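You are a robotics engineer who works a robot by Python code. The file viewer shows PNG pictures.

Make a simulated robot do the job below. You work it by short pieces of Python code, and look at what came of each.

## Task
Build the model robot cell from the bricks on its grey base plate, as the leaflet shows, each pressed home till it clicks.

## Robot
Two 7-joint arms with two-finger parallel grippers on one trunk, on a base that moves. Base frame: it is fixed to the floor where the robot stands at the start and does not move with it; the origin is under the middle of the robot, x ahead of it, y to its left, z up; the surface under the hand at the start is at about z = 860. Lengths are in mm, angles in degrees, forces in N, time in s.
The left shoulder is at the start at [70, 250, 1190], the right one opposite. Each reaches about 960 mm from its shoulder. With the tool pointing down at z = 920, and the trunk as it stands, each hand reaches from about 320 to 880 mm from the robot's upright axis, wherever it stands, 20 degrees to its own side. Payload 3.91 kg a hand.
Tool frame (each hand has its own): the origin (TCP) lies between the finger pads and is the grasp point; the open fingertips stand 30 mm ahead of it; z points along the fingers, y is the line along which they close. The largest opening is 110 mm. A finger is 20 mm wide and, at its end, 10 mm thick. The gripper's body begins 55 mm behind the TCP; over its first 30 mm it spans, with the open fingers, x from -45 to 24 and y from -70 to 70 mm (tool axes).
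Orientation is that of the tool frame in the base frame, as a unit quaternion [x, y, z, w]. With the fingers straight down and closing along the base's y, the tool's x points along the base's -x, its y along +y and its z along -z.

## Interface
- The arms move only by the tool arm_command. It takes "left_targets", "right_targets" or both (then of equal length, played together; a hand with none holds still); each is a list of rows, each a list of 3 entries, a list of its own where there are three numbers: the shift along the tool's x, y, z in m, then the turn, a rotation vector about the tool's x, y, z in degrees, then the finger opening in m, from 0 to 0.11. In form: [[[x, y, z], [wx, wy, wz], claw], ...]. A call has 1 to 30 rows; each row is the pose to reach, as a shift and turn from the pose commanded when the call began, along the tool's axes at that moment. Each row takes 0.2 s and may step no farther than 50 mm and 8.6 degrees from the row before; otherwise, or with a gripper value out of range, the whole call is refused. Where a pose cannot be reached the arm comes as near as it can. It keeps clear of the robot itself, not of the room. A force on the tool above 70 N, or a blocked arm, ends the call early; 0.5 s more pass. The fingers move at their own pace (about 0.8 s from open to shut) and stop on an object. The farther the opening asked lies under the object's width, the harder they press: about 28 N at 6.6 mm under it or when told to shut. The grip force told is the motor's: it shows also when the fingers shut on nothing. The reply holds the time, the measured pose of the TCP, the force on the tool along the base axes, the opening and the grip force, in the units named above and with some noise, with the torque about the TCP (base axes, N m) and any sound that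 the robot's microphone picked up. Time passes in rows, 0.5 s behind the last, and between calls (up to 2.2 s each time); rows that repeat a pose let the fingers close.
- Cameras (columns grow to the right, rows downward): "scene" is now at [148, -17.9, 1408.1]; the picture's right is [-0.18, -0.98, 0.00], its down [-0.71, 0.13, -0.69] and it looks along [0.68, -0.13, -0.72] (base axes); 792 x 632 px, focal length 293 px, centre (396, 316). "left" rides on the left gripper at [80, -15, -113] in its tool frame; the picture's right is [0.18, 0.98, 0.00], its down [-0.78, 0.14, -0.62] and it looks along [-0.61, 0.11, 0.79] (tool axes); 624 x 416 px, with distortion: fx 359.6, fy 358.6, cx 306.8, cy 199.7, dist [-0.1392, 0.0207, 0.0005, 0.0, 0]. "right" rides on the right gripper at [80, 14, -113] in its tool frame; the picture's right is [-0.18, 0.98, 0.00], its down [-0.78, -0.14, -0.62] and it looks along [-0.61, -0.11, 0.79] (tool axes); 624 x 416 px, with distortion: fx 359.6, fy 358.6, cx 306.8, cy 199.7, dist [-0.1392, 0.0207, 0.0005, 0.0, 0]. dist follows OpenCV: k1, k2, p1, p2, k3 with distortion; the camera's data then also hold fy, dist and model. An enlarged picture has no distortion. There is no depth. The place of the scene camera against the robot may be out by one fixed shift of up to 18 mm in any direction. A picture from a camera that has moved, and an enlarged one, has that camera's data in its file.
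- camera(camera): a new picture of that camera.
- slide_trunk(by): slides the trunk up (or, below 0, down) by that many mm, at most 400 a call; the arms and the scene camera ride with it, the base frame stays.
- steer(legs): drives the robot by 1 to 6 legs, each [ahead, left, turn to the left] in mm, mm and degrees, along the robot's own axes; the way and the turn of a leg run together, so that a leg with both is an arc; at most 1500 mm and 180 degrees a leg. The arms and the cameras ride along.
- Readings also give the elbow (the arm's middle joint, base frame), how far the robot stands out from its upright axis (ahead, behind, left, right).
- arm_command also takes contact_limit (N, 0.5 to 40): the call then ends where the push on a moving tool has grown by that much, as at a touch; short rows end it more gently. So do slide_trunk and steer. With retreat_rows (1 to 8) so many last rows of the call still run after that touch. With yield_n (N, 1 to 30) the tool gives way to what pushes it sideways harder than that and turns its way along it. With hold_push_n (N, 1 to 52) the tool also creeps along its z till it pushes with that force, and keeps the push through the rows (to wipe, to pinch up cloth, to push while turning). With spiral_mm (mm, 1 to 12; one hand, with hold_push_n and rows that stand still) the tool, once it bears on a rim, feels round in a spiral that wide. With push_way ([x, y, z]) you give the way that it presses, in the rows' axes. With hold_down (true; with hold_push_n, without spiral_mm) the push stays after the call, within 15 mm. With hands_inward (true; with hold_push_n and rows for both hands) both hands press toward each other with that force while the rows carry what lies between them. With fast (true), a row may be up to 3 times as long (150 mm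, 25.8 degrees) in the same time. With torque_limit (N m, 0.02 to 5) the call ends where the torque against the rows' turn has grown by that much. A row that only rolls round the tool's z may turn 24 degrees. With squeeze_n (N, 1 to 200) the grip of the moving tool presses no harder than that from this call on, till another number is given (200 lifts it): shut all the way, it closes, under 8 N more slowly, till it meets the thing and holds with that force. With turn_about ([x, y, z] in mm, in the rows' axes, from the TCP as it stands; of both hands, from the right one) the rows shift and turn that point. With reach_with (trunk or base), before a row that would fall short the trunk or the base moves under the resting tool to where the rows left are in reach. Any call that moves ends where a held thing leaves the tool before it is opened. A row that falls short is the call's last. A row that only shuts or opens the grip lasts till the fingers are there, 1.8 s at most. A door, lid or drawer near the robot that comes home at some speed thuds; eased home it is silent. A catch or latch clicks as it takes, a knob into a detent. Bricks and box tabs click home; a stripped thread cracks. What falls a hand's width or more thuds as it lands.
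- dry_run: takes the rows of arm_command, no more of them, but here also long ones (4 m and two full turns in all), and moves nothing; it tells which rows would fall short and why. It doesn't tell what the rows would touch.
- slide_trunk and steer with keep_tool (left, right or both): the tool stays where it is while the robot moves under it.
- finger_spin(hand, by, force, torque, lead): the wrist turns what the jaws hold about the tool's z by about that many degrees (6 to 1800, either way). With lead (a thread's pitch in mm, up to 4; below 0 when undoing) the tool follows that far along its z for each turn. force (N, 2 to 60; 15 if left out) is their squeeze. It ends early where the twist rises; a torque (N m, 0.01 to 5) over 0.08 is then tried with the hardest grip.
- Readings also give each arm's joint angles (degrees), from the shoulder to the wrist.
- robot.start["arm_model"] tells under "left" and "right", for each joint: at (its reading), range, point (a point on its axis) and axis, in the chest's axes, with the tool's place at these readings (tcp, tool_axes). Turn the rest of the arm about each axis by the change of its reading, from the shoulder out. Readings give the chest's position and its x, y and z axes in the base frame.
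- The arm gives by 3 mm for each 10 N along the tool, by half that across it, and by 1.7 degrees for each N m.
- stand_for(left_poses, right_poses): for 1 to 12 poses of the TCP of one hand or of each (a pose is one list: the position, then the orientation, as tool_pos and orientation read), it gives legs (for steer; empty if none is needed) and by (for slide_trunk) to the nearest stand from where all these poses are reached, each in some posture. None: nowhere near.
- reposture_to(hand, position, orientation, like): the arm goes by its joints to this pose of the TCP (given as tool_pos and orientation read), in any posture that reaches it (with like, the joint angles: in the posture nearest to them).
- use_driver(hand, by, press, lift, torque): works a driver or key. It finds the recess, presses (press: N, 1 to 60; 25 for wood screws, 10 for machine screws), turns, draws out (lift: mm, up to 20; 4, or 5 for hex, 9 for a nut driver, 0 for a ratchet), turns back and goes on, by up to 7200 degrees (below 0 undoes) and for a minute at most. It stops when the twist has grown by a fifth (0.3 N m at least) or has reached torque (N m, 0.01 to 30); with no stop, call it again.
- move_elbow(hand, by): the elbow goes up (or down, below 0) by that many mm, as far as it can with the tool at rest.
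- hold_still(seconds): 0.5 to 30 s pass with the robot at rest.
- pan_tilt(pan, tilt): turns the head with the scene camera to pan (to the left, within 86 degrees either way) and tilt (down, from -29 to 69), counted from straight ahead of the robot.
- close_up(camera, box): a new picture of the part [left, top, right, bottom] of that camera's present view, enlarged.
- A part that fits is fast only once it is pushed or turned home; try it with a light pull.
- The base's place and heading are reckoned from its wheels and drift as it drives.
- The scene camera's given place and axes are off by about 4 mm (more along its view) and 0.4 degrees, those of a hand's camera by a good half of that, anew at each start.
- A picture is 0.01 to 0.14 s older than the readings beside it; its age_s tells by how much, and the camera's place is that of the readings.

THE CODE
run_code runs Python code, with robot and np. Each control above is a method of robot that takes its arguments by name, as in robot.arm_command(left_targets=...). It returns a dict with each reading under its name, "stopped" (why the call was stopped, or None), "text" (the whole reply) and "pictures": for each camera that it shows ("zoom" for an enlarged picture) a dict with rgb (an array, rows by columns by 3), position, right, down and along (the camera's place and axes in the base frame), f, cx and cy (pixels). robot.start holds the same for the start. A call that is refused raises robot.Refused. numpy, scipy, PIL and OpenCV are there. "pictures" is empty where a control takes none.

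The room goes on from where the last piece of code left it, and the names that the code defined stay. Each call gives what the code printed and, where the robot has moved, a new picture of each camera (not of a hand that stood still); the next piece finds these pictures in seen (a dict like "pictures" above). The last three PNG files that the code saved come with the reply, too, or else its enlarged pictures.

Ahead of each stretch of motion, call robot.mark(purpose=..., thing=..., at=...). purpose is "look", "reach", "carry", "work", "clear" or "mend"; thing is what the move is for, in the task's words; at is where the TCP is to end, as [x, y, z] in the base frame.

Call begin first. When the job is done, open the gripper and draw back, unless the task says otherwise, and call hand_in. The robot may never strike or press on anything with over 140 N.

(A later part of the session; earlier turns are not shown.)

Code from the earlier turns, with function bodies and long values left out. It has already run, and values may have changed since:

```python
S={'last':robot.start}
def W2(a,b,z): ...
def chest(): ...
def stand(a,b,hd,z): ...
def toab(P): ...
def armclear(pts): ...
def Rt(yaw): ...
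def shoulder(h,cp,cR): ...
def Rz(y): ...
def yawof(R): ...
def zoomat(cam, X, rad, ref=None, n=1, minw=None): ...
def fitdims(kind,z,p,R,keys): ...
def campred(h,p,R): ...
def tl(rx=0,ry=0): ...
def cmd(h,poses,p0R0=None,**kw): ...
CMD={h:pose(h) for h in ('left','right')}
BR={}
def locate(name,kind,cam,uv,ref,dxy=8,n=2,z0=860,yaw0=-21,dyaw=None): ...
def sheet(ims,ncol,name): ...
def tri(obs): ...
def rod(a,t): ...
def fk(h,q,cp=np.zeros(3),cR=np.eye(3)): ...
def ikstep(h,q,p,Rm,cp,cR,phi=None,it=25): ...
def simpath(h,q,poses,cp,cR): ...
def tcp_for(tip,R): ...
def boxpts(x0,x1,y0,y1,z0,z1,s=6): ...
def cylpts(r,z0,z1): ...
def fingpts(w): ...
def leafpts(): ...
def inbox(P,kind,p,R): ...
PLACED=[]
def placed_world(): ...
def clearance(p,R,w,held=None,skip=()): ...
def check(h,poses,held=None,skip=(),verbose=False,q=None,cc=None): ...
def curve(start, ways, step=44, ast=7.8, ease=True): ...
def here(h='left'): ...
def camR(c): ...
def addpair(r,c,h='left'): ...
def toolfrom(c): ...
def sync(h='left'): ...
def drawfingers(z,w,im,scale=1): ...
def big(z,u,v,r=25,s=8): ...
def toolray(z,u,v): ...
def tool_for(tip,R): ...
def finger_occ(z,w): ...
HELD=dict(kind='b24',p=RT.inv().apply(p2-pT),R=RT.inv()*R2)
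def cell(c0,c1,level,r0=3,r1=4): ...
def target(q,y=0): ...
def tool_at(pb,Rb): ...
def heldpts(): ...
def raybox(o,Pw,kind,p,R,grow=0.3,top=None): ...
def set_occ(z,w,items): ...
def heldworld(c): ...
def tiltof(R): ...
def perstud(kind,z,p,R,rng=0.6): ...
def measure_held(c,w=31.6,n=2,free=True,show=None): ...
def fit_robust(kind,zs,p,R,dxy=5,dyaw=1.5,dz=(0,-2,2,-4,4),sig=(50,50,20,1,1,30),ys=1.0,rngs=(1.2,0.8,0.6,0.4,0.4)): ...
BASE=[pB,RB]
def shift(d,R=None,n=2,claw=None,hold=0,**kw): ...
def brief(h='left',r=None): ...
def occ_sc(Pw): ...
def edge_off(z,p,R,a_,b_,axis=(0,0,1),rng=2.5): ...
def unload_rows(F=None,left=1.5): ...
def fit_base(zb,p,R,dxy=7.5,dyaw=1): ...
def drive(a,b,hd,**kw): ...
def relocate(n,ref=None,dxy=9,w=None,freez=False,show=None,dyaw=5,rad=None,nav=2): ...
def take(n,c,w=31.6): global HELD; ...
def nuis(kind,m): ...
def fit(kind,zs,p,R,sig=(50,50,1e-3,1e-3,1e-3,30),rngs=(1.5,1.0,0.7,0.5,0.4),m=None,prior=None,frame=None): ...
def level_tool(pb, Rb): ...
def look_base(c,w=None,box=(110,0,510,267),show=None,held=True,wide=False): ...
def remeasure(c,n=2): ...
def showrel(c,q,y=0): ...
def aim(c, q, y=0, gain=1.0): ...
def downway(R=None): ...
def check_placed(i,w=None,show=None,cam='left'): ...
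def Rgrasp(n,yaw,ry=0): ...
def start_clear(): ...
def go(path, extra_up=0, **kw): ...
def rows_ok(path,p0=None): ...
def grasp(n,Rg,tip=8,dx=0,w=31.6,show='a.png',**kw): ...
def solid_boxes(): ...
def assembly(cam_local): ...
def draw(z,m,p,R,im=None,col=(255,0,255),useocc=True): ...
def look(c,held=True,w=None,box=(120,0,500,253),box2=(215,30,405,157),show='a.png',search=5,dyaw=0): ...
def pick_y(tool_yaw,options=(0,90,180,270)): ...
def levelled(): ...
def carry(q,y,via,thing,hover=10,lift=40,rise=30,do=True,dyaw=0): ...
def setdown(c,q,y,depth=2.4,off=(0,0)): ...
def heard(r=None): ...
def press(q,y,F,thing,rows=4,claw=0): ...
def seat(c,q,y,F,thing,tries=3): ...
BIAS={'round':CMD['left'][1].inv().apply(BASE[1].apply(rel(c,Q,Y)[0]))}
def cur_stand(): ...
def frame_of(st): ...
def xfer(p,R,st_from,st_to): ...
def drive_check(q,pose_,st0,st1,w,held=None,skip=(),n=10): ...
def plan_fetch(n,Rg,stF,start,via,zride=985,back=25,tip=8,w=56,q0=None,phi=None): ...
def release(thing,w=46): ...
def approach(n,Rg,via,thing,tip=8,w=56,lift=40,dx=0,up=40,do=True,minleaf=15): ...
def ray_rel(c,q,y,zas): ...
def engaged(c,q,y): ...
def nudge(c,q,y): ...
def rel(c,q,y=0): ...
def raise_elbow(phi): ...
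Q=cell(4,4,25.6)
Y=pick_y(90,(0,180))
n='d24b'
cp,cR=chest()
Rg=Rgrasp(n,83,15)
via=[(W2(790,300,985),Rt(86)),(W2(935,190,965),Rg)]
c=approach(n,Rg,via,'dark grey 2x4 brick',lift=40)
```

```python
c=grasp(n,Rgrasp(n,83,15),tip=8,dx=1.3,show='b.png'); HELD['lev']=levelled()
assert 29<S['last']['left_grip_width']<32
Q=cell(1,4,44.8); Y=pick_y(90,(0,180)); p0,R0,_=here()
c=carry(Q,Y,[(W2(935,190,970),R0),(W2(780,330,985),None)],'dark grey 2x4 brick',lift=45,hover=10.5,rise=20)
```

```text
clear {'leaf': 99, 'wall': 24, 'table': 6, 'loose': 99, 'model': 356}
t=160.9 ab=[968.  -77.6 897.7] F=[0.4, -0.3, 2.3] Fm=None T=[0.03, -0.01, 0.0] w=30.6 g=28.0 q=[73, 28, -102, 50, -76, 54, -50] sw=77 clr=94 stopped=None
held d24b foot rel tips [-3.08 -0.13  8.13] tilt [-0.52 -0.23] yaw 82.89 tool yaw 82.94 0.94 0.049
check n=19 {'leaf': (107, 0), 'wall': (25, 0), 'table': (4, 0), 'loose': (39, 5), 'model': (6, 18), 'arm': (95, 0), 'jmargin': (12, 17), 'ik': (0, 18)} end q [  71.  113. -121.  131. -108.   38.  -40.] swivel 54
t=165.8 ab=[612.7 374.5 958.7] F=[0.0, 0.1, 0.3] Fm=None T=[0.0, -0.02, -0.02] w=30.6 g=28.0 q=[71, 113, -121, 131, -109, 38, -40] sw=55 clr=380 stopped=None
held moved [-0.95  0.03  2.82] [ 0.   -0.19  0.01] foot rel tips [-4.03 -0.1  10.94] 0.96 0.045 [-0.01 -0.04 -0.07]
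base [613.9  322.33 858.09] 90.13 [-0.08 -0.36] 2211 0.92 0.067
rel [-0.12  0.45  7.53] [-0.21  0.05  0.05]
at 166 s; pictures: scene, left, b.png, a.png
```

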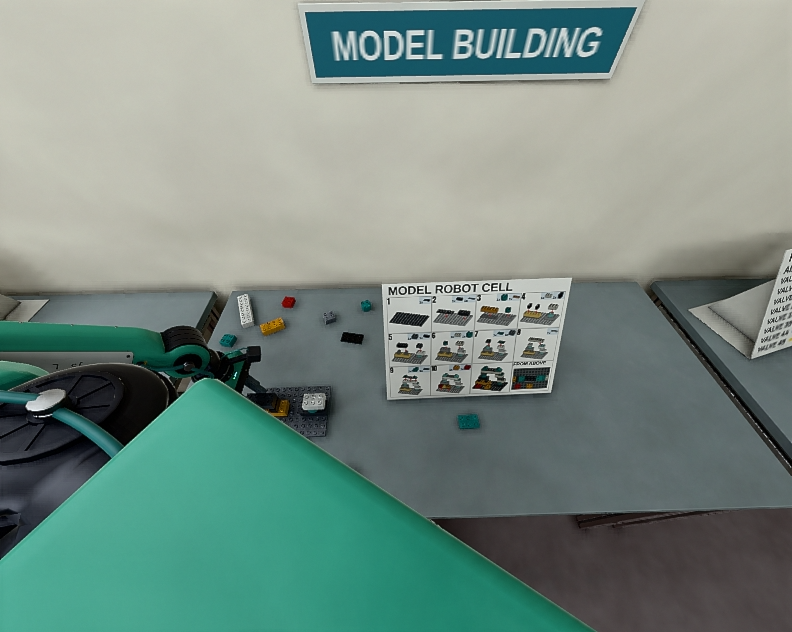

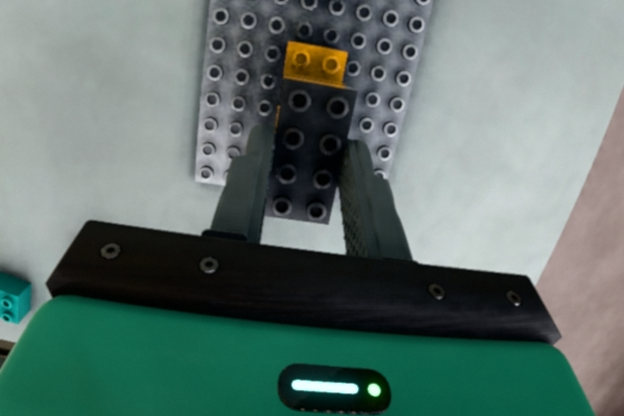

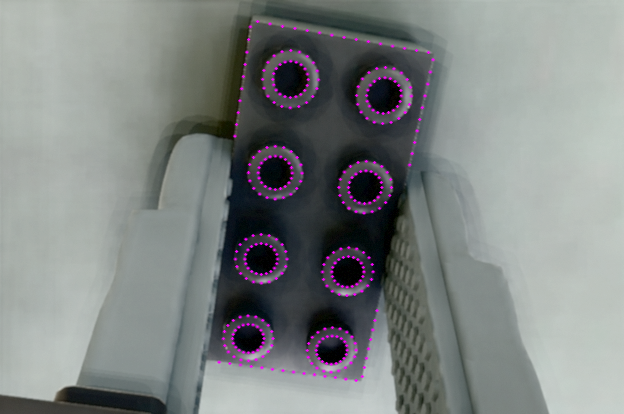

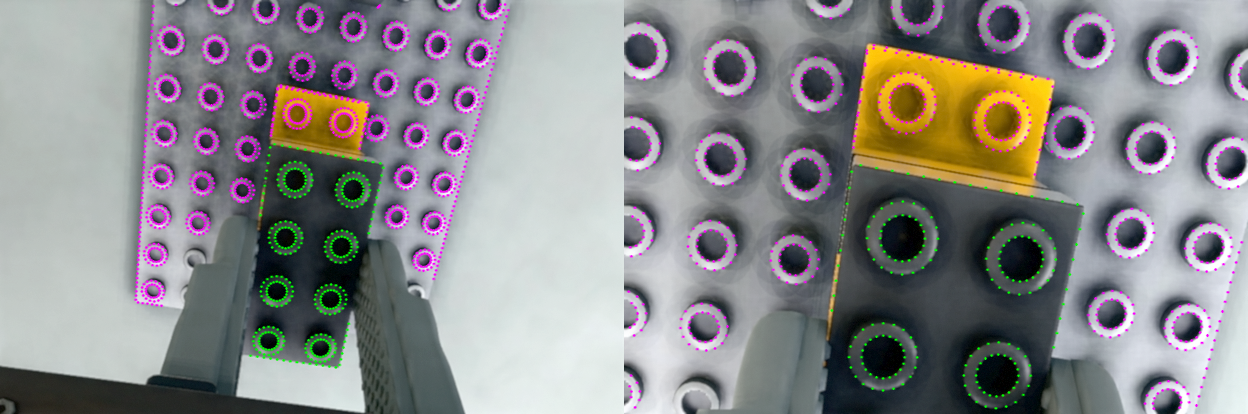

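```python
c=seat(c,Q,Y,22,'dark grey 2x4 brick',tries=2)
```

```text
t=166.8 ab=[613.2 374.1 954.5] F=[0.3, 0.0, 3.4] Fm=None T=[0.0, 0.0, 0.05] w=30.6 g=28.5 q=[71, 112, -122, 131, -109, 37, -39] sw=54 clr=379 stopped=None
held moved [-0.02  0.01  0.05] [0.01 0.01 0.01] foot rel tips [-4.05 -0.09 10.99] 0.96 0.041 [-0.02 -0.03 -0.06]
base [613.58 321.32 857.24] 90.05 [-0.16 -0.37] 2168 0.92 0.067
rel [ 0.04 -0.06  3.53] [-0.25  0.01  0.11]
t=167.7 ab=[612.6 375.  951.6] F=[0.6, 4.7, 19.6] Fm=[-0.33, 2.64, 11.95] T=[0.04, 0.12, -0.01] w=30.6 g=27.7 q=[71, 112, -122, 130, -110, 36, -39] sw=54 clr=381 stopped=None
   >> ['heard: click']
held moved [-0.   -0.01  0.02] [ 0.01 -0.01  0.01] foot rel tips [-4.05 -0.1  11.01] 0.96 0.047 [-0.01 -0.04 -0.06]
base [614.27 323.32 858.46] 90.07 [-0.   -0.34] 2127 0.93 0.067
rel [ 0.03 -0.09  0.16] [-0.37  0.06  0.1 ]
at 168 s; pictures: scene, left, a.png
```

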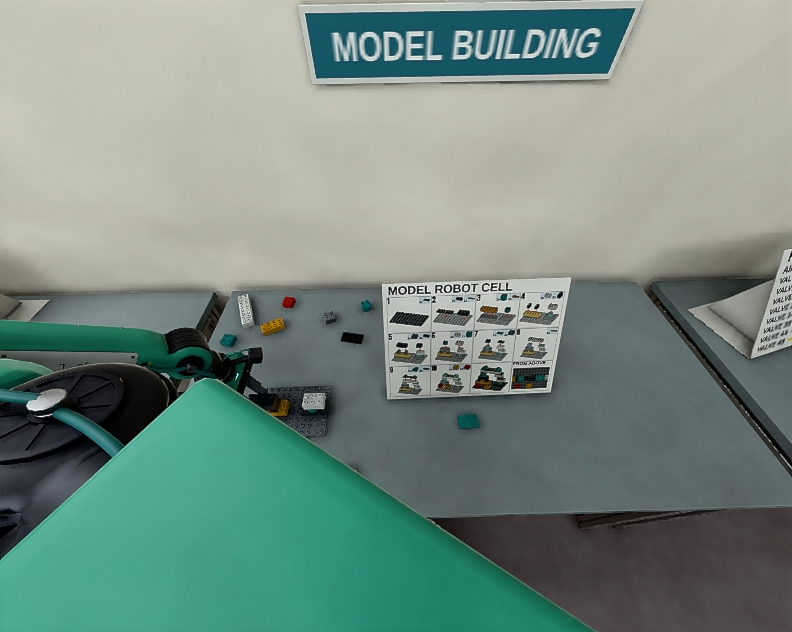

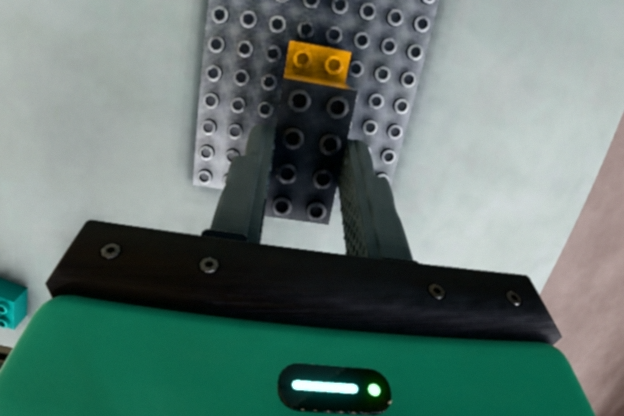

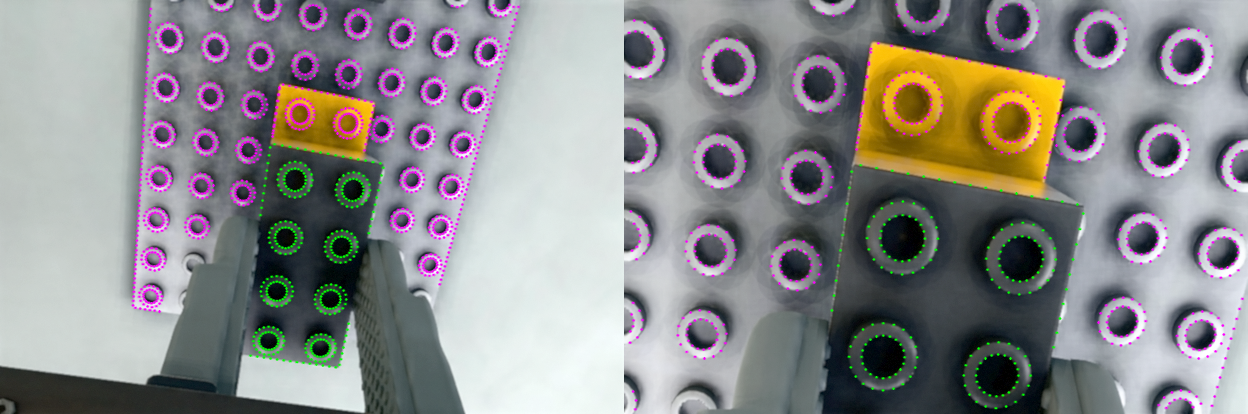

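```python
print(S['last']['t'],heard(),HELD['name'],[(k,q.tolist(),y) for k,q,y in PLACED],Q,Y,cur_stand())
print({n:(toab(b['p'])[0].round().tolist(),round(yawof(b['R'])+21)) for n,b in BR.items()})
if len(PLACED)==7: PLACED.append(('b24',Q,Y))
for a0,b0,hd in [(180,150,-18),(180,130,-20)]:
    cp,cR=stand(a0,b0,hd,1351); print('stand',a0,b0,hd,toab(shoulder('left',cp,cR)).round())
    for n,a,b,yaw,ry,zt in [('rndB',953,142,25,0,867),('t23p',575,-118,92,0,861),('w28',946,526,23,0,867),('k24p',830,183,78,0,861),('slopeA',571,525,131,0,867),('y22',459,169,-16,-20,867),('red',978,395,-10,-20,867),('top2.5',613,371,90,0,1030),('top9',613,267,90,0,1030),('front',565,387,0,-20,873)]:
        R=Rt(yaw)*tl(0,ry); p=tool_for(W2(a,b,zt),R); o=[]; qq=[]
        for phi in (65,80,100):
            q,e=ikstep('left',[60,60,-90,75,-95,65,np.clip(40-177+yaw,-160,160)],p,R.as_matrix(),cp,cR,phi=phi,it=40)
            o.append(int(armclear(fk('left',q,cp,cR)[2])) if e<2 else None)
            if phi==80: qq=q.round().astype(int).tolist()
        print('   ',n,o,qq)
```

```text
167.7 True d24b [('b24', [-64.0, 0.0, 6.4], 0), ('p26', [48.0, 0.0, 6.4], 0), ('round', [-64.0, 0.0, 25.6], 0), ('b26', [48.0, 0.0, 12.8], 0), ('b23', [-72.0, 0.0, 44.8], 0), ('b12', [72.0, 0.0, 32.0], 0), ('b12', [24.0, 0.0, 32.0], 180)] [48.   0.  51.2] 0 (185.71515359742355, 89.0703751215037, -31.700000000000003)
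{'slopeB': ([983.0, -302.0, 859.0], -77), 'k24p': ([830.0, 183.0, 859.0], 78), 'gB': ([909.0, 255.0, 859.0], 22), 'gA': ([738.0, 501.0, 859.0], -27), 'w23b': ([649.0, 502.0, 859.0], -77), 'rndB': ([954.0, 143.0, 859.0], 25), 't23p': ([575.0, -118.0, 859.0], -88), 'w28': ([942.0, 528.0, 859.0], 23), 'slopeA': ([571.0, 525.0, 859.0], -49), 'y22': ([459.0, 169.0, 859.0], -17), 'red': ([978.0, 395.0, 859.0], -10), 'y24': ([881.0, 424.0, 859.0], 117), 't22': ([822.0, 537.0, 859.0], -25)}
stand 180 150 -18 [[ 323.  366. 1352.]]
    rndB [161, 162, 161] [73, 21, -101, 49, -91, 66, -108]
    t23p [157, 156, 143] [75, -5, -115, 81, -102, 65, 22]
    w28 [471, 472, 471] [61, 57, -84, 58, -93, 66, -138]
    k24p [119, 119, 119] [72, 37, -104, 83, -102, 64, -33]
    slopeA [None, 472, 472] [-54, 66, 16, 124, -127, 67, -3]
    y22 [None, 268, 310] [72, 13, -141, 135, -156, 86, -35]
    red [353, 353, 353] [63, 55, -90, 73, -112, 47, -144]
    top2.5 [None, 357, 357] [92, 81, -114, 139, -106, 76, -12]
    top9 [279, 279, 279] [91, 60, -111, 137, -105, 76, 6]
    front [None, None, None] [-8, 73, -49, 138, -164, 70, -90]
stand 180 130 -20 [[ 331.  341. 1352.]]
    rndB [163, 164, 162] [72, 28, -100, 54, -92, 66, -106]
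    t23p [157, 147, 134] [76, 0, -116, 87, -104, 64, 25]
    w28 [469, 470, 468] [57, 61, -80, 58, -93, 66, -141]
    k24p [119, 119, 119] [71, 42, -102, 86, -104, 64, -33]
    slopeA [None, 472, 472] [-61, 61, 24, 123, -126, 67, -9]
    y22 [None, 256, None] [71, 16, -143, 137, -160, 87, -33]
    red [353, 353, 353] [59, 59, -86, 74, -112, 47, -146]
    top2.5 [None, 357, 357] [102, 88, -124, 140, -107, 76, -16]
    top9 [279, 279, 279] [91, 67, -112, 139, -106, 76, 4]
    front [None, None, None] [-38, 68, -18, 138, -164, 67, -98]
at 168 s; pictures: none, as the robot has not moved
```

```python
pu,R0=unload_rows(left=1.0); p0=CMD['left'][0]; up=pu[2]-p0[2]
robot.mark(purpose='clear',thing='dark grey 2x4 brick',at=(p0+[0,0,35]).tolist())
r=cmd('left',[((p0+pu)/2,R0,0),(pu,R0,0),(pu,R0,46),(pu+[0,0,17],R0,50),(pu+[0,0,35],R0,54)]); brief(); sync()
n='gA'; Rg=Rgrasp(n,63)
robot.mark(purpose='reach',thing='grey 2x2 brick',at=tool_for(BR[n]['p']+[0,0,8],Rg).tolist())
drive(180,150,-18,keep_tool='left'); c=S['cam']
look(c,held=False,dyaw=0.7,search=6)
c=approach(n,Rg,[(W2(700,465,975),Rt(70))],'grey 2x2 brick',lift=0)
```

```text
t=169.5 ab=[613.7 374.7 987.8] F=[-0.3, 0.1, -0.4] Fm=None T=[0.0, 0.0, -0.02] w=54.5 g=0.0 q=[70, 116, -115, 134, -105, 41, -42] sw=58 clr=387 stopped=None
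t=172.3 ab=[613.1 372.8 988.2] F=[-0.4, 0.6, -0.4] Fm=None T=[0.01, 0.01, 0.0] w=54.5 g=0.1 q=[72, 87, -108, 133, -111, 51, -23] sw=72 clr=385 stopped=None
stand [179. 148.] -17.7
base [614.65 322.11 858.28] 90.05 [-0.11 -0.22] 3617 0.86 0.076
check n=6 {'leaf': (243, 0), 'wall': (257, 5), 'table': (48, 5), 'loose': (42, 4), 'model': (20, 0), 'arm': (384, 0), 'jmargin': (16, 0), 'ik': (0, 5)} end q [  74.   81. -108.  106. -103.   59.  -70.] swivel 68
t=174.2 ab=[735.9 499.4 937.6] F=[0.0, 0.5, 0.5] Fm=None T=[0.0, -0.04, 0.02] w=55.8 g=0.1 q=[71, 82, -105, 107, -104, 59, -70] sw=69 clr=422 stopped=None
gA [742.7 498.8 859.6] yaw -27.0 shift [ 4.2 -1.9  0.6] 0.92 0.051
at 174 s; pictures: scene, right, left, a.png, b.png
```

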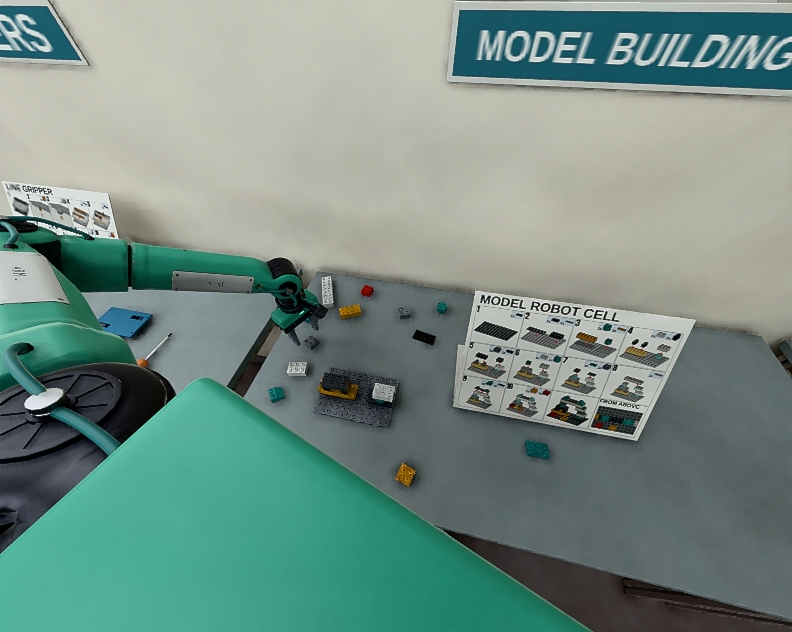

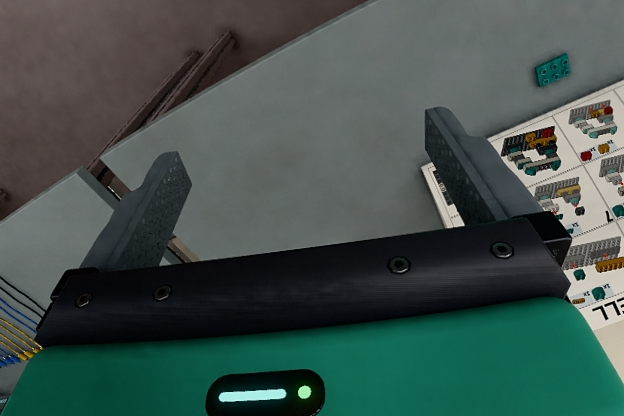

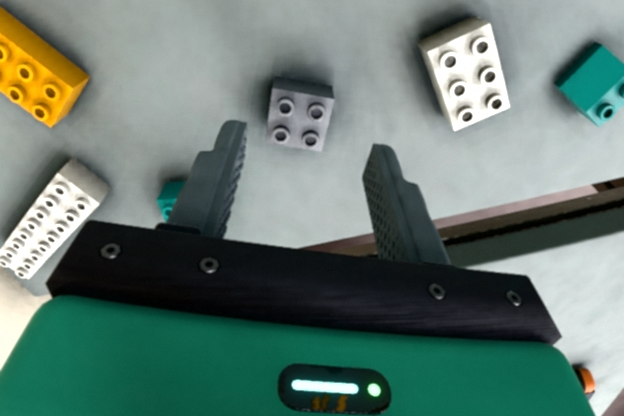

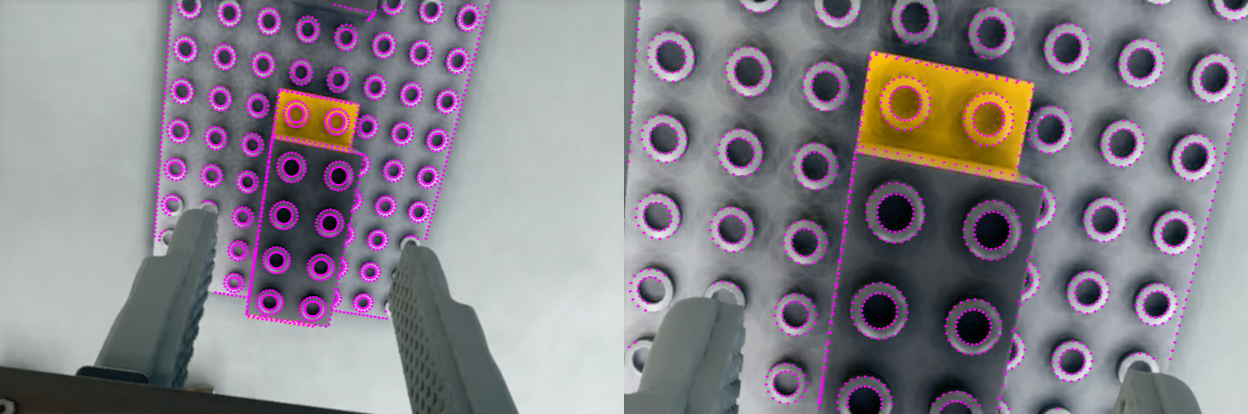

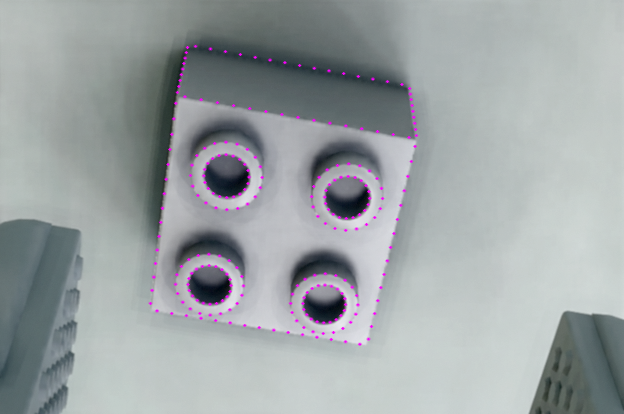

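```python
relocate('w23b')
c=grasp(n,Rgrasp(n,63),tip=8,show='b.png'); HELD['lev']=levelled()
assert 29<S['last']['left_grip_width']<32
Q=cell(9,10,57.6); Y=pick_y(90)
c=carry(Q,Y,[(W2(700,380,980),Rt(76))],'grey 2x2 brick',lift=45,hover=10.5,rise=15)
c=seat(c,Q,Y,20,'grey 2x2 brick',tries=2)
```

```text
w23b [652.5 500.6 859. ] yaw -77.9 shift [ 3.8 -1.2  0. ] 0.78 0.071
clear {'leaf': 300, 'wall': 252, 'table': 8, 'loose': 38, 'model': 85}
t=176.2 ab=[742.2 496.2 898.7] F=[-0.4, 0.2, 0.8] Fm=None T=[-0.03, 0.01, -0.03] w=30.4 g=28.4 q=[70, 78, -110, 102, -104, 54, -69] sw=65 clr=417 stopped=None
held gA foot rel tips [-0.69 -0.27  8.1 ] tilt [-0.04 -0.33] yaw -27.13 tool yaw 63.23 0.97 0.056
check n=10 {'leaf': (106, 9), 'wall': (250, 0), 'table': (5, 0), 'loose': (41, 0), 'model': (6, 9), 'arm': (239, 9), 'jmargin': (15, 9), 'ik': (0, 9)} end q [  72.   57. -105.  129. -117.   73.    5.] swivel 83
t=178.7 ab=[613.4 252.9 970.5] F=[-0.5, -0.6, 0.4] Fm=None T=[0.0, 0.04, -0.02] w=30.4 g=28.3 q=[71, 58, -105, 130, -118, 74, 6] sw=83 clr=242 stopped=None
held moved [-0.68  0.09  0.66] [-0.01 -0.75  0.01] foot rel tips [-1.37 -0.19  8.76] 0.97 0.047 [-0.04 -0.02 -0.01]
base [613.04 322.88 858.95] 89.92 [ 0.09 -0.15] 2241 0.76 0.103
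rel [-1.03  0.99  8.33] [-0.41 -0.38 -0.17]
t=179.5 ab=[612.8 253.2 967. ] F=[0.5, -0.1, 3.6] Fm=None T=[0.01, -0.03, -0.01] w=30.4 g=28.2 q=[71, 58, -105, 130, -119, 73, 6] sw=83 clr=242 stopped=None
held moved [-0.03 -0.01  0.01] [-0.   -0.03  0.02] foot rel tips [-1.41 -0.2   8.77] 0.96 0.05 [-0.04 -0.02  0.01]
base [614.12 322.17 858.96] 90.05 [-0.   -0.24] 2195 0.77 0.102
rel [-0.22  0.61  4.  ] [-0.41 -0.49  0.31]
on the stud tops, off by [-0.4   0.58]
t=180.6 ab=[613.  255.1 966.4] F=[0.1, -0.9, 1.4] Fm=None T=[-0.02, 0.03, -0.04] w=30.4 g=28.1 q=[71, 58, -105, 130, -119, 73, 6] sw=83 clr=242 stopped=None
held moved [-0.01 -0.02  0.  ] [ 0.01 -0.01 -0.03] foot rel tips [-1.41 -0.22  8.77] 0.98 0.05 [-0.03 -0.02  0.02]
base [613.81 322.12 858.23] 89.81 [-0.05 -0.17] 2180 0.77 0.106
rel [ 0.38 -0.1   3.33] [-0.51 -0.5  -0.04]
t=181.7 ab=[613.7 253.3 962.8] F=[0.4, 4.1, 21.7] Fm=[-0.23, 1.81, 12.85] T=[0.06, 0.04, 0.0] w=30.4 g=27.9 q=[70, 57, -105, 129, -119, 73, 5] sw=83 clr=240 stopped=None
   >> ['heard: click']
held moved [ 0.08 -0.   -0.  ] [ 0.01  0.25 -0.04] foot rel tips [-1.33 -0.22  8.77] 0.91 0.059 [-0.04 -0.02  0.  ]
base [613.67 322.34 859.1 ] 89.98 [ 0.02 -0.27] 2142 0.77 0.104
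rel [ 0.24 -0.15 -0.15] [-0.5  -0.25 -0.04]
at 182 s; pictures: scene, left, b.png, a.png
```

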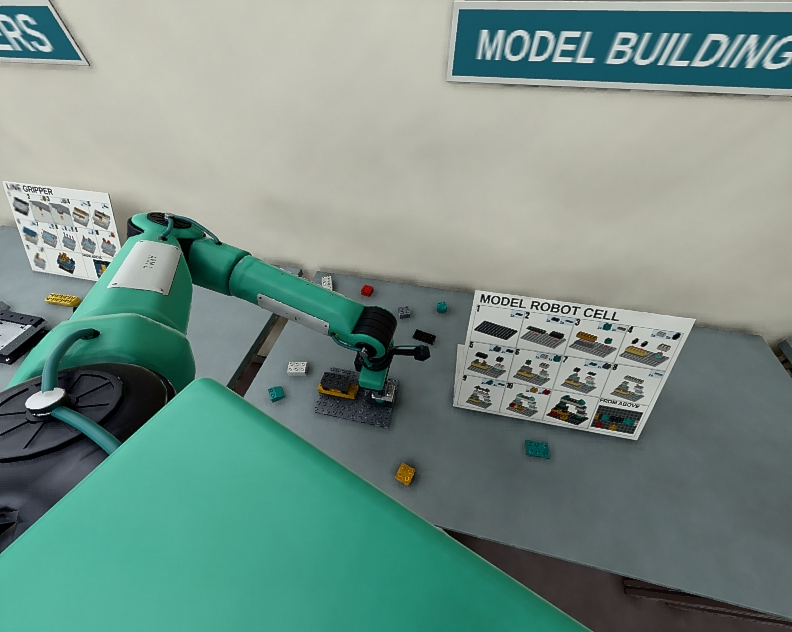

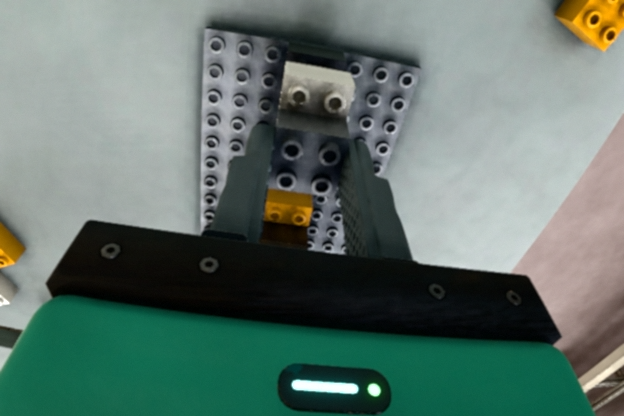

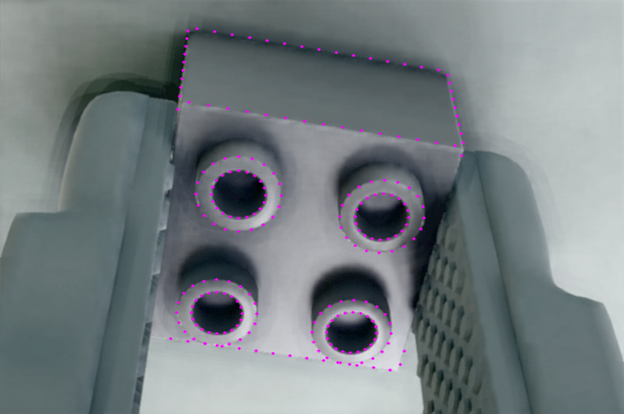

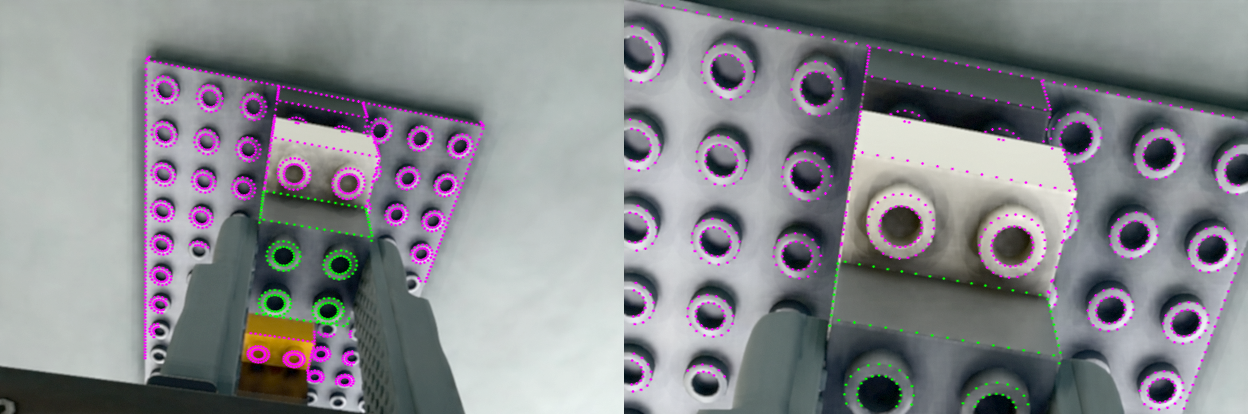

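```python
PLACED.append(('b22',Q,Y)); BIAS['b22']=CMD['left'][1].inv().apply(BASE[1].apply(rel(c,Q,Y)[0]))
c=release('grey 2x2 brick')
n='w23b'; Rg=Rgrasp(n,102)
c=approach(n,Rg,[(W2(640,430,992),Rt(98))],'white 2x3 brick',lift=32,dx=8)
c=grasp(n,Rgrasp(n,102),tip=8,dx=8,show='b.png'); HELD['lev']=levelled()
assert 29<S['last']['left_grip_width']<32
Q=cell(8,10,76.8); Y=pick_y(90,(0,180))
c=carry(Q,Y,[(W2(630,455,995),Rt(98))],'white 2x3 brick',lift=60,hover=10.5,rise=12)
```

```text
t=182.7 ab=[613.7 254.1 963.5] F=[-0.5, 0.0, -0.2] Fm=None T=[0.0, 0.01, 0.01] w=45.4 g=0.0 q=[70, 58, -105, 129, -119, 73, 5] sw=83 clr=240 stopped=None
check n=8 {'leaf': (120, 0), 'wall': (340, 7), 'table': (48, 7), 'loose': (46, 7), 'model': (17, 0), 'arm': (252, 0), 'jmargin': (12, 2), 'ik': (0, 7)} end q [  70.   88. -109.  120. -112.   57.  -22.] swivel 66
t=184.8 ab=[653.6 491.8 939.9] F=[0.3, -0.6, -0.4] Fm=None T=[-0.02, 0.02, 0.01] w=55.4 g=0.1 q=[67, 89, -106, 120, -113, 57, -22] sw=66 clr=430 stopped=None
w23b [650.7 501.2 858.2] yaw -77.9 shift [-1.8  0.6 -0.8] 0.8 0.063
clear {'leaf': 302, 'wall': 342, 'table': 7, 'loose': 38, 'model': 55}
t=187.2 ab=[652.  489.6 898.3] F=[1.0, 0.1, -0.1] Fm=None T=[-0.01, 0.05, -0.01] w=30.5 g=27.8 q=[63, 85, -108, 116, -116, 53, -19] sw=63 clr=422 stopped=None
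held w23b foot rel tips [-9.05  0.1   8.26] tilt [-0.28  0.49] yaw -77.05 tool yaw 102.45 0.88 0.05
check n=10 {'leaf': (115, 9), 'wall': (341, 0), 'table': (3, 0), 'loose': (35, 0), 'model': (6, 9), 'arm': (244, 9), 'jmargin': (11, 5), 'ik': (0, 9)} end q [  71.   58. -100.  130. -115.   77.    3.] swivel 85
t=189.7 ab=[614.4 255.4 993. ] F=[-0.2, -0.3, 0.0] Fm=None T=[-0.02, -0.01, -0.01] w=30.5 g=27.7 q=[73, 58, -103, 132, -116, 76, 4] sw=84 clr=250 stopped=None
held moved [ 0.11 -0.03 -0.12] [ 0.01 -0.02  0.06] foot rel tips [-8.94  0.08  8.14] 0.95 0.051 [-0.04 -0.05  0.05]
base [614.03 322.84 858.56] 89.85 [-0.05 -0.15] 2477 0.77 0.095
rel [ 1.32  0.04 11.68] [-0.05 -0.37 -0.07]
at 190 s; pictures: scene, left, b.png, a.png
```

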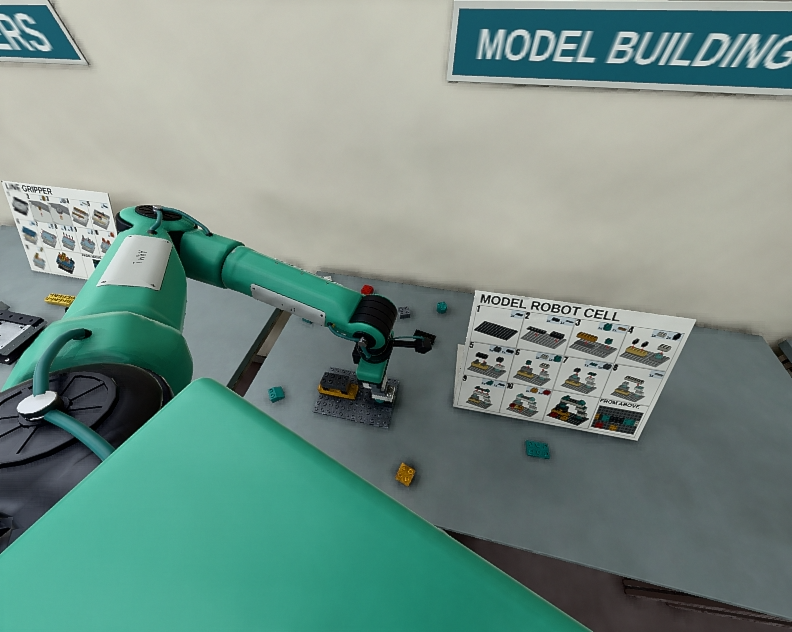

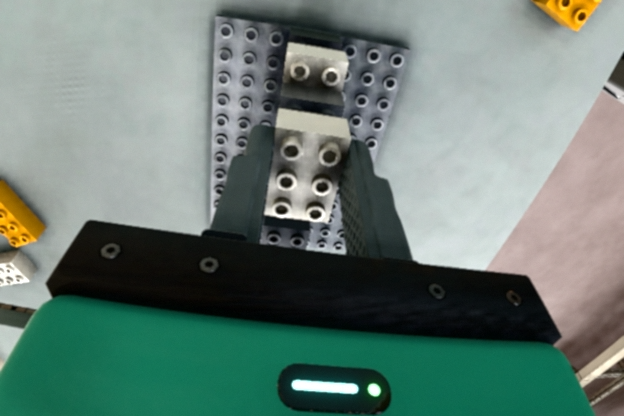

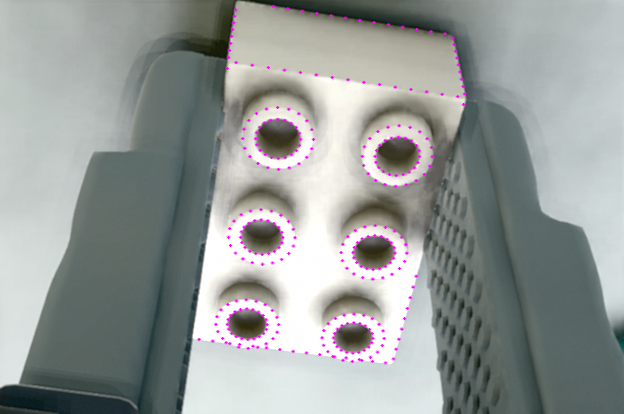

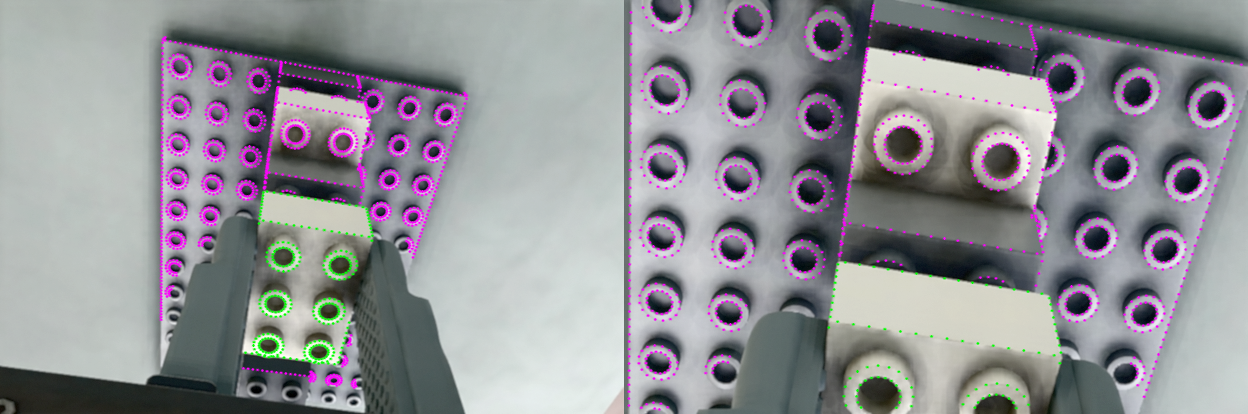

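```python
c=seat(c,Q,Y,20,'white 2x3 brick',tries=2)
```

```text
t=190.5 ab=[613.6 253.5 984.2] F=[1.1, 0.2, 1.3] Fm=None T=[-0.03, -0.01, 0.02] w=30.5 g=28.1 q=[72, 58, -104, 131, -117, 76, 5] sw=84 clr=247 stopped=None
held moved [ 0.03  0.01 -0.04] [-0.01 -0.03 -0.02] foot rel tips [-8.9   0.08  8.1 ] 0.94 0.05 [-0.03 -0.05  0.05]
base [613.94 321.74 858.5 ] 89.78 [ 0.03 -0.34] 2318 0.77 0.097
rel [0.16 0.22 3.1 ] [-0.05 -0.29  0.03]
t=191.4 ab=[613.2 253.6 980.5] F=[2.4, 1.5, 19.1] Fm=[1.72, 1.21, 12.06] T=[0.14, -0.08, 0.0] w=30.5 g=27.9 q=[72, 58, -104, 131, -117, 76, 5] sw=84 clr=245 stopped=None
   >> ['heard: click']
held moved [-0.18  0.    0.15] [-0.01 -0.15 -0.  ] foot rel tips [-9.09  0.08  8.25] 0.94 0.05 [-0.02 -0.04  0.06]
base [613.6  321.89 858.54] 89.81 [-0.03 -0.34] 2303 0.78 0.096
rel [ 0.37  0.23 -0.27] [-0.17 -0.48  0.06]
at 191 s; pictures: scene, left, a.png
```

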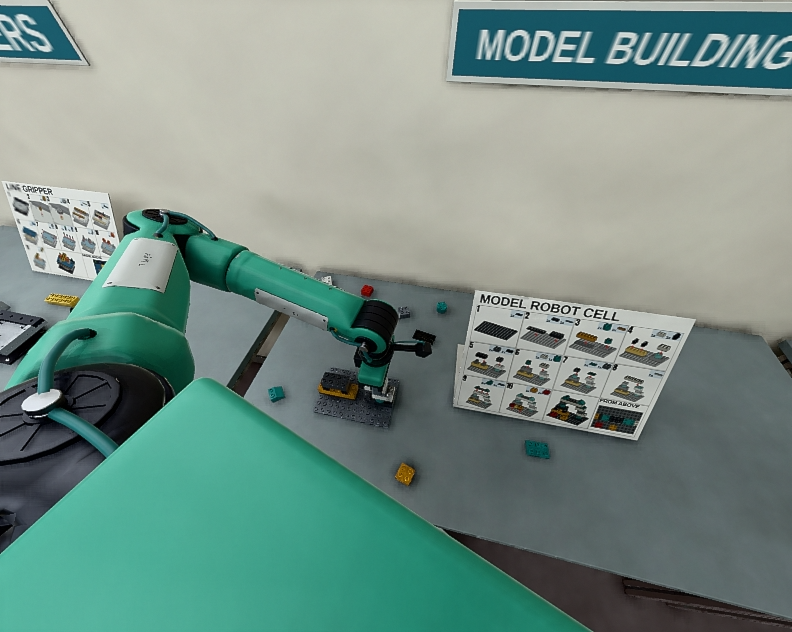

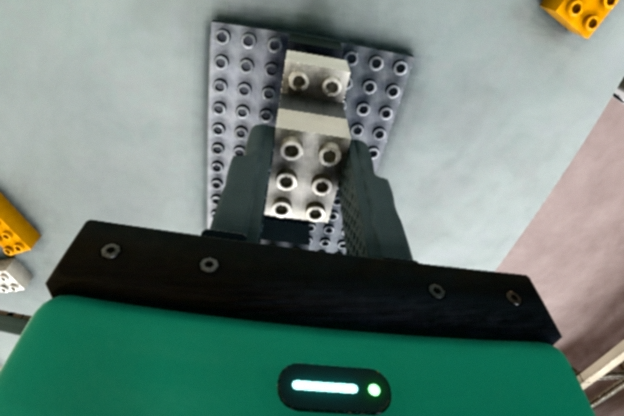

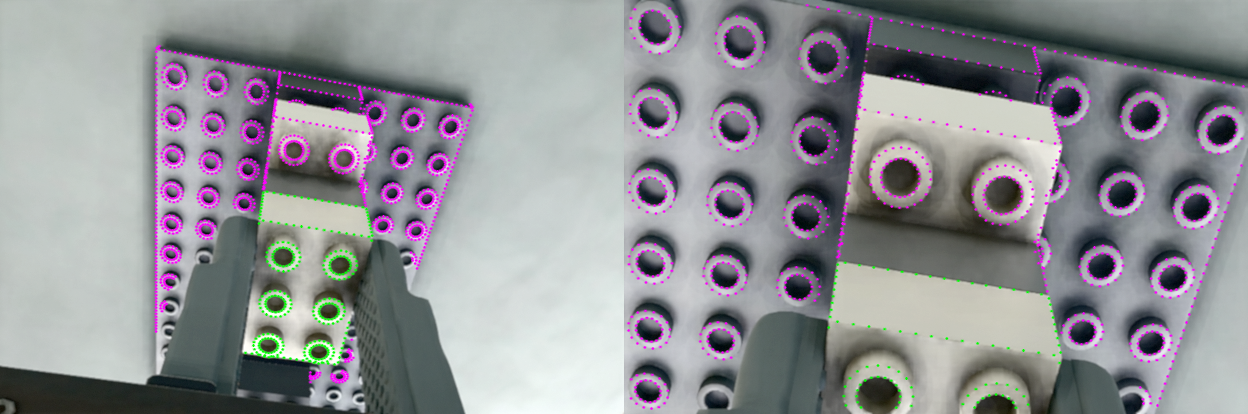

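```python
PLACED.append(('b23',Q,Y))
c=release('white 2x3 brick')
n='rndB'; Rg=Rgrasp(n,115)
c=approach(n,Rg,[(W2(800,262,995),Rt(105))],'teal round brick',lift=32)
c=grasp(n,Rgrasp(n,115),tip=8,show='b.png'); HELD['lev']=levelled()
assert 29<S['last']['left_grip_width']<32
Q=cell(2,3,64.0); Y=pick_y(90)
c=carry(Q,Y,[(W2(800,290,985),Rt(102))],'teal round brick',lift=45,hover=10.5,rise=18)
```

```text
t=192.9 ab=[613.2 253.6 980.6] F=[0.7, 0.1, -0.4] Fm=None T=[0.01, 0.0, 0.02] w=45.5 g=0.0 q=[72, 58, -104, 131, -117, 76, 5] sw=84 clr=246 stopped=None
check n=11 {'leaf': (69, 3), 'wall': (27, 10), 'table': (48, 10), 'loose': (56, 7), 'model': (13, 1), 'arm': (159, 7), 'jmargin': (13, 0), 'ik': (0, 10)} end q [ 73.  23. -94.  52. -96.  72. -17.] swivel 86
t=196.2 ab=[953.9 140.5 939.2] F=[0.1, 0.5, 0.5] Fm=None T=[-0.02, -0.01, 0.01] w=55.6 g=0.1 q=[73, 25, -93, 55, -97, 73, -16] sw=87 clr=168 stopped=None
rndB [950.1 143.6 859.7] yaw 24.8 shift [-3.5  0.9  0.7] 0.92 0.047
clear {'leaf': 98, 'wall': 30, 'table': 9, 'loose': 78, 'model': 238}
t=198.1 ab=[950.  141.8 896.4] F=[0.3, -1.7, -0.9] Fm=None T=[0.03, 0.0, 0.03] w=30.4 g=28.0 q=[70, 23, -94, 51, -97, 69, -18] sw=87 clr=162 stopped=None
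held rndB foot rel tips [-0.03 -0.    6.59] tilt [ 0.77 -0.01] yaw 24.79 tool yaw 114.54 0.89 0.056
check n=14 {'leaf': (101, 6), 'wall': (30, 0), 'table': (4, 0), 'loose': (43, 3), 'model': (6, 13), 'arm': (163, 0), 'jmargin': (11, 12), 'ik': (0, 13)} end q [  69.   77. -104.  133. -118.   69.  -12.] swivel 76
t=201.4 ab=[613.5 366.6 975.7] F=[0.0, 0.0, -0.7] Fm=None T=[0.02, 0.02, 0.01] w=30.4 g=28.0 q=[67, 77, -102, 133, -120, 69, -11] sw=77 clr=335 stopped=None
held moved [ 0.07  0.01 -0.07] [-0.   -0.   -0.05] foot rel tips [0.04 0.   6.52] 0.9 0.053 [-0.06  0.02 -0.04]
base [613.34 322.17 857.52] 89.77 [-0.17 -0.3 ] 2633 0.81 0.087
rel [-0.26  0.46  9.46] [-0.29 -0.34  0.44]
at 201 s; pictures: scene, left, b.png, a.png
```

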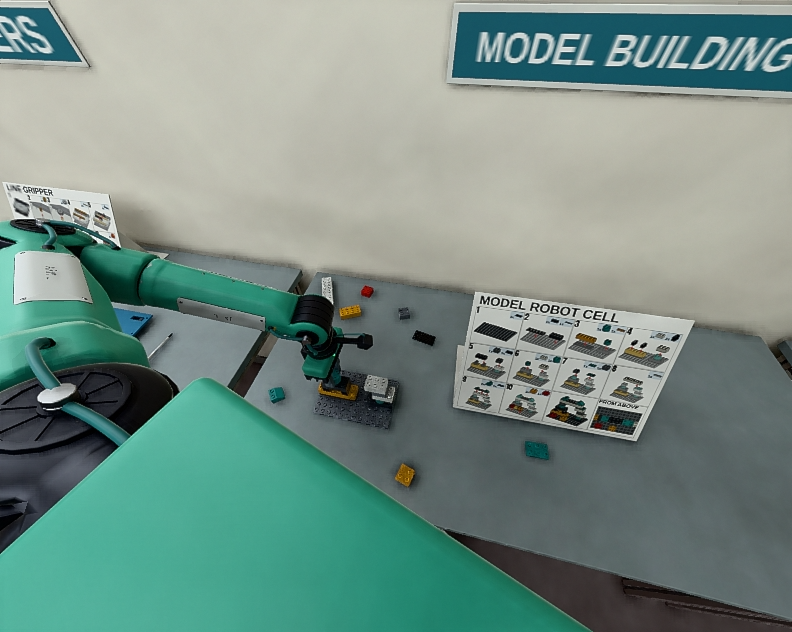

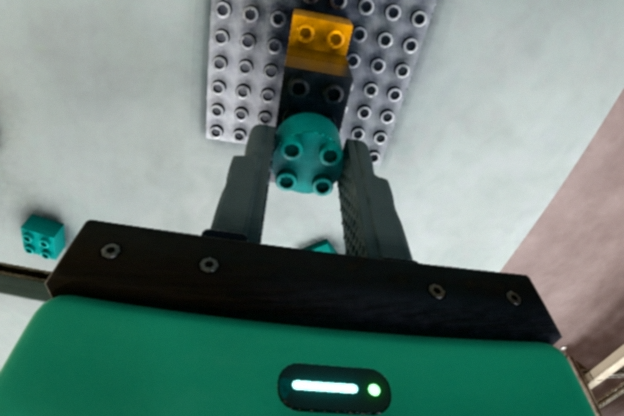

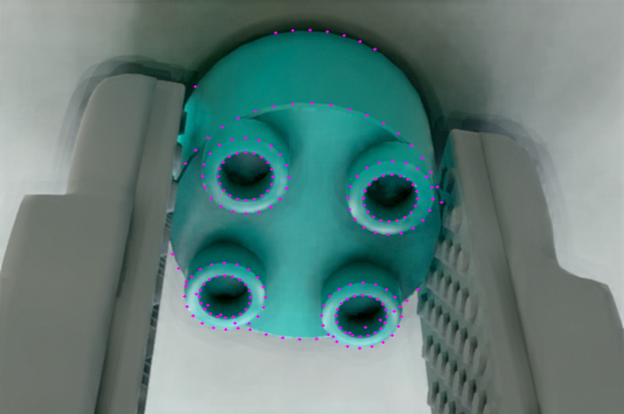

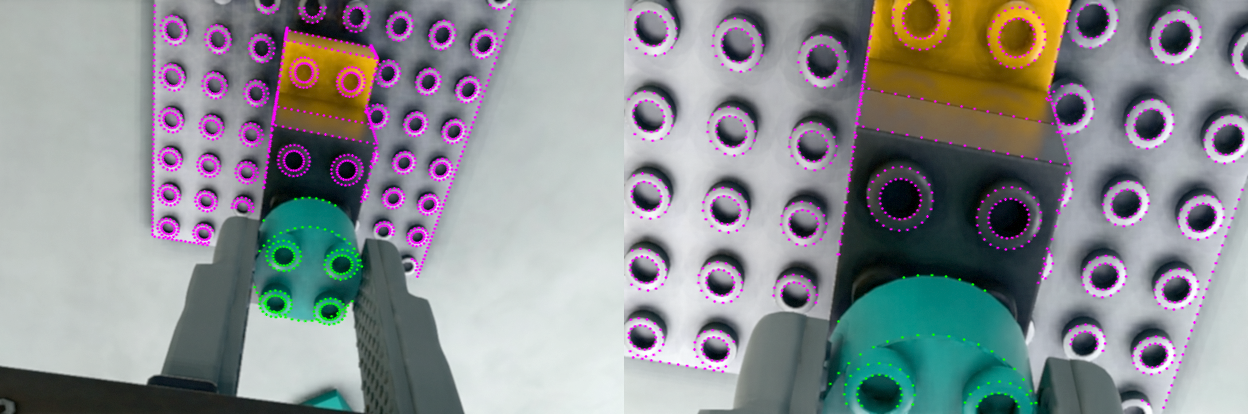

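```python
c=seat(c,Q,Y,20,'teal round brick',tries=2)
```

```text
t=202.3 ab=[611.9 367.9 969.5] F=[-0.7, -0.7, 1.5] Fm=None T=[0.01, -0.03, 0.05] w=30.4 g=28.3 q=[66, 77, -103, 133, -120, 68, -11] sw=76 clr=335 stopped=None
held moved [-0.04 -0.03 -0.1 ] [ 0.01 -0.19 -0.01] foot rel tips [ 0.   -0.02  6.42] 0.89 0.05 [-0.05  0.02 -0.01]
base [613.23 322.32 858.46] 89.76 [-0.13 -0.29] 2571 0.8 0.089
rel [-0.33  0.11  3.84] [-0.37 -0.55 -0.06]
t=203.3 ab=[611.7 367.5 967.7] F=[1.8, 2.3, 18.1] Fm=[0.82, 1.37, 12.19] T=[0.16, 0.1, 0.04] w=30.4 g=27.3 q=[66, 77, -103, 132, -120, 68, -11] sw=76 clr=334 stopped=None
   >> ['heard: click']
held moved [-0.12  0.01  0.16] [ 0.01 -0.01  0.04] foot rel tips [-0.12 -0.01  6.58] 0.93 0.052 [-0.05  0.03 -0.02]
base [612.9  321.91 858.18] 89.75 [-0.13 -0.36] 2499 0.81 0.086
rel [-0.22  0.09  0.52] [-0.3  -0.56 -0.08]
at 203 s; pictures: scene, left, a.png
```

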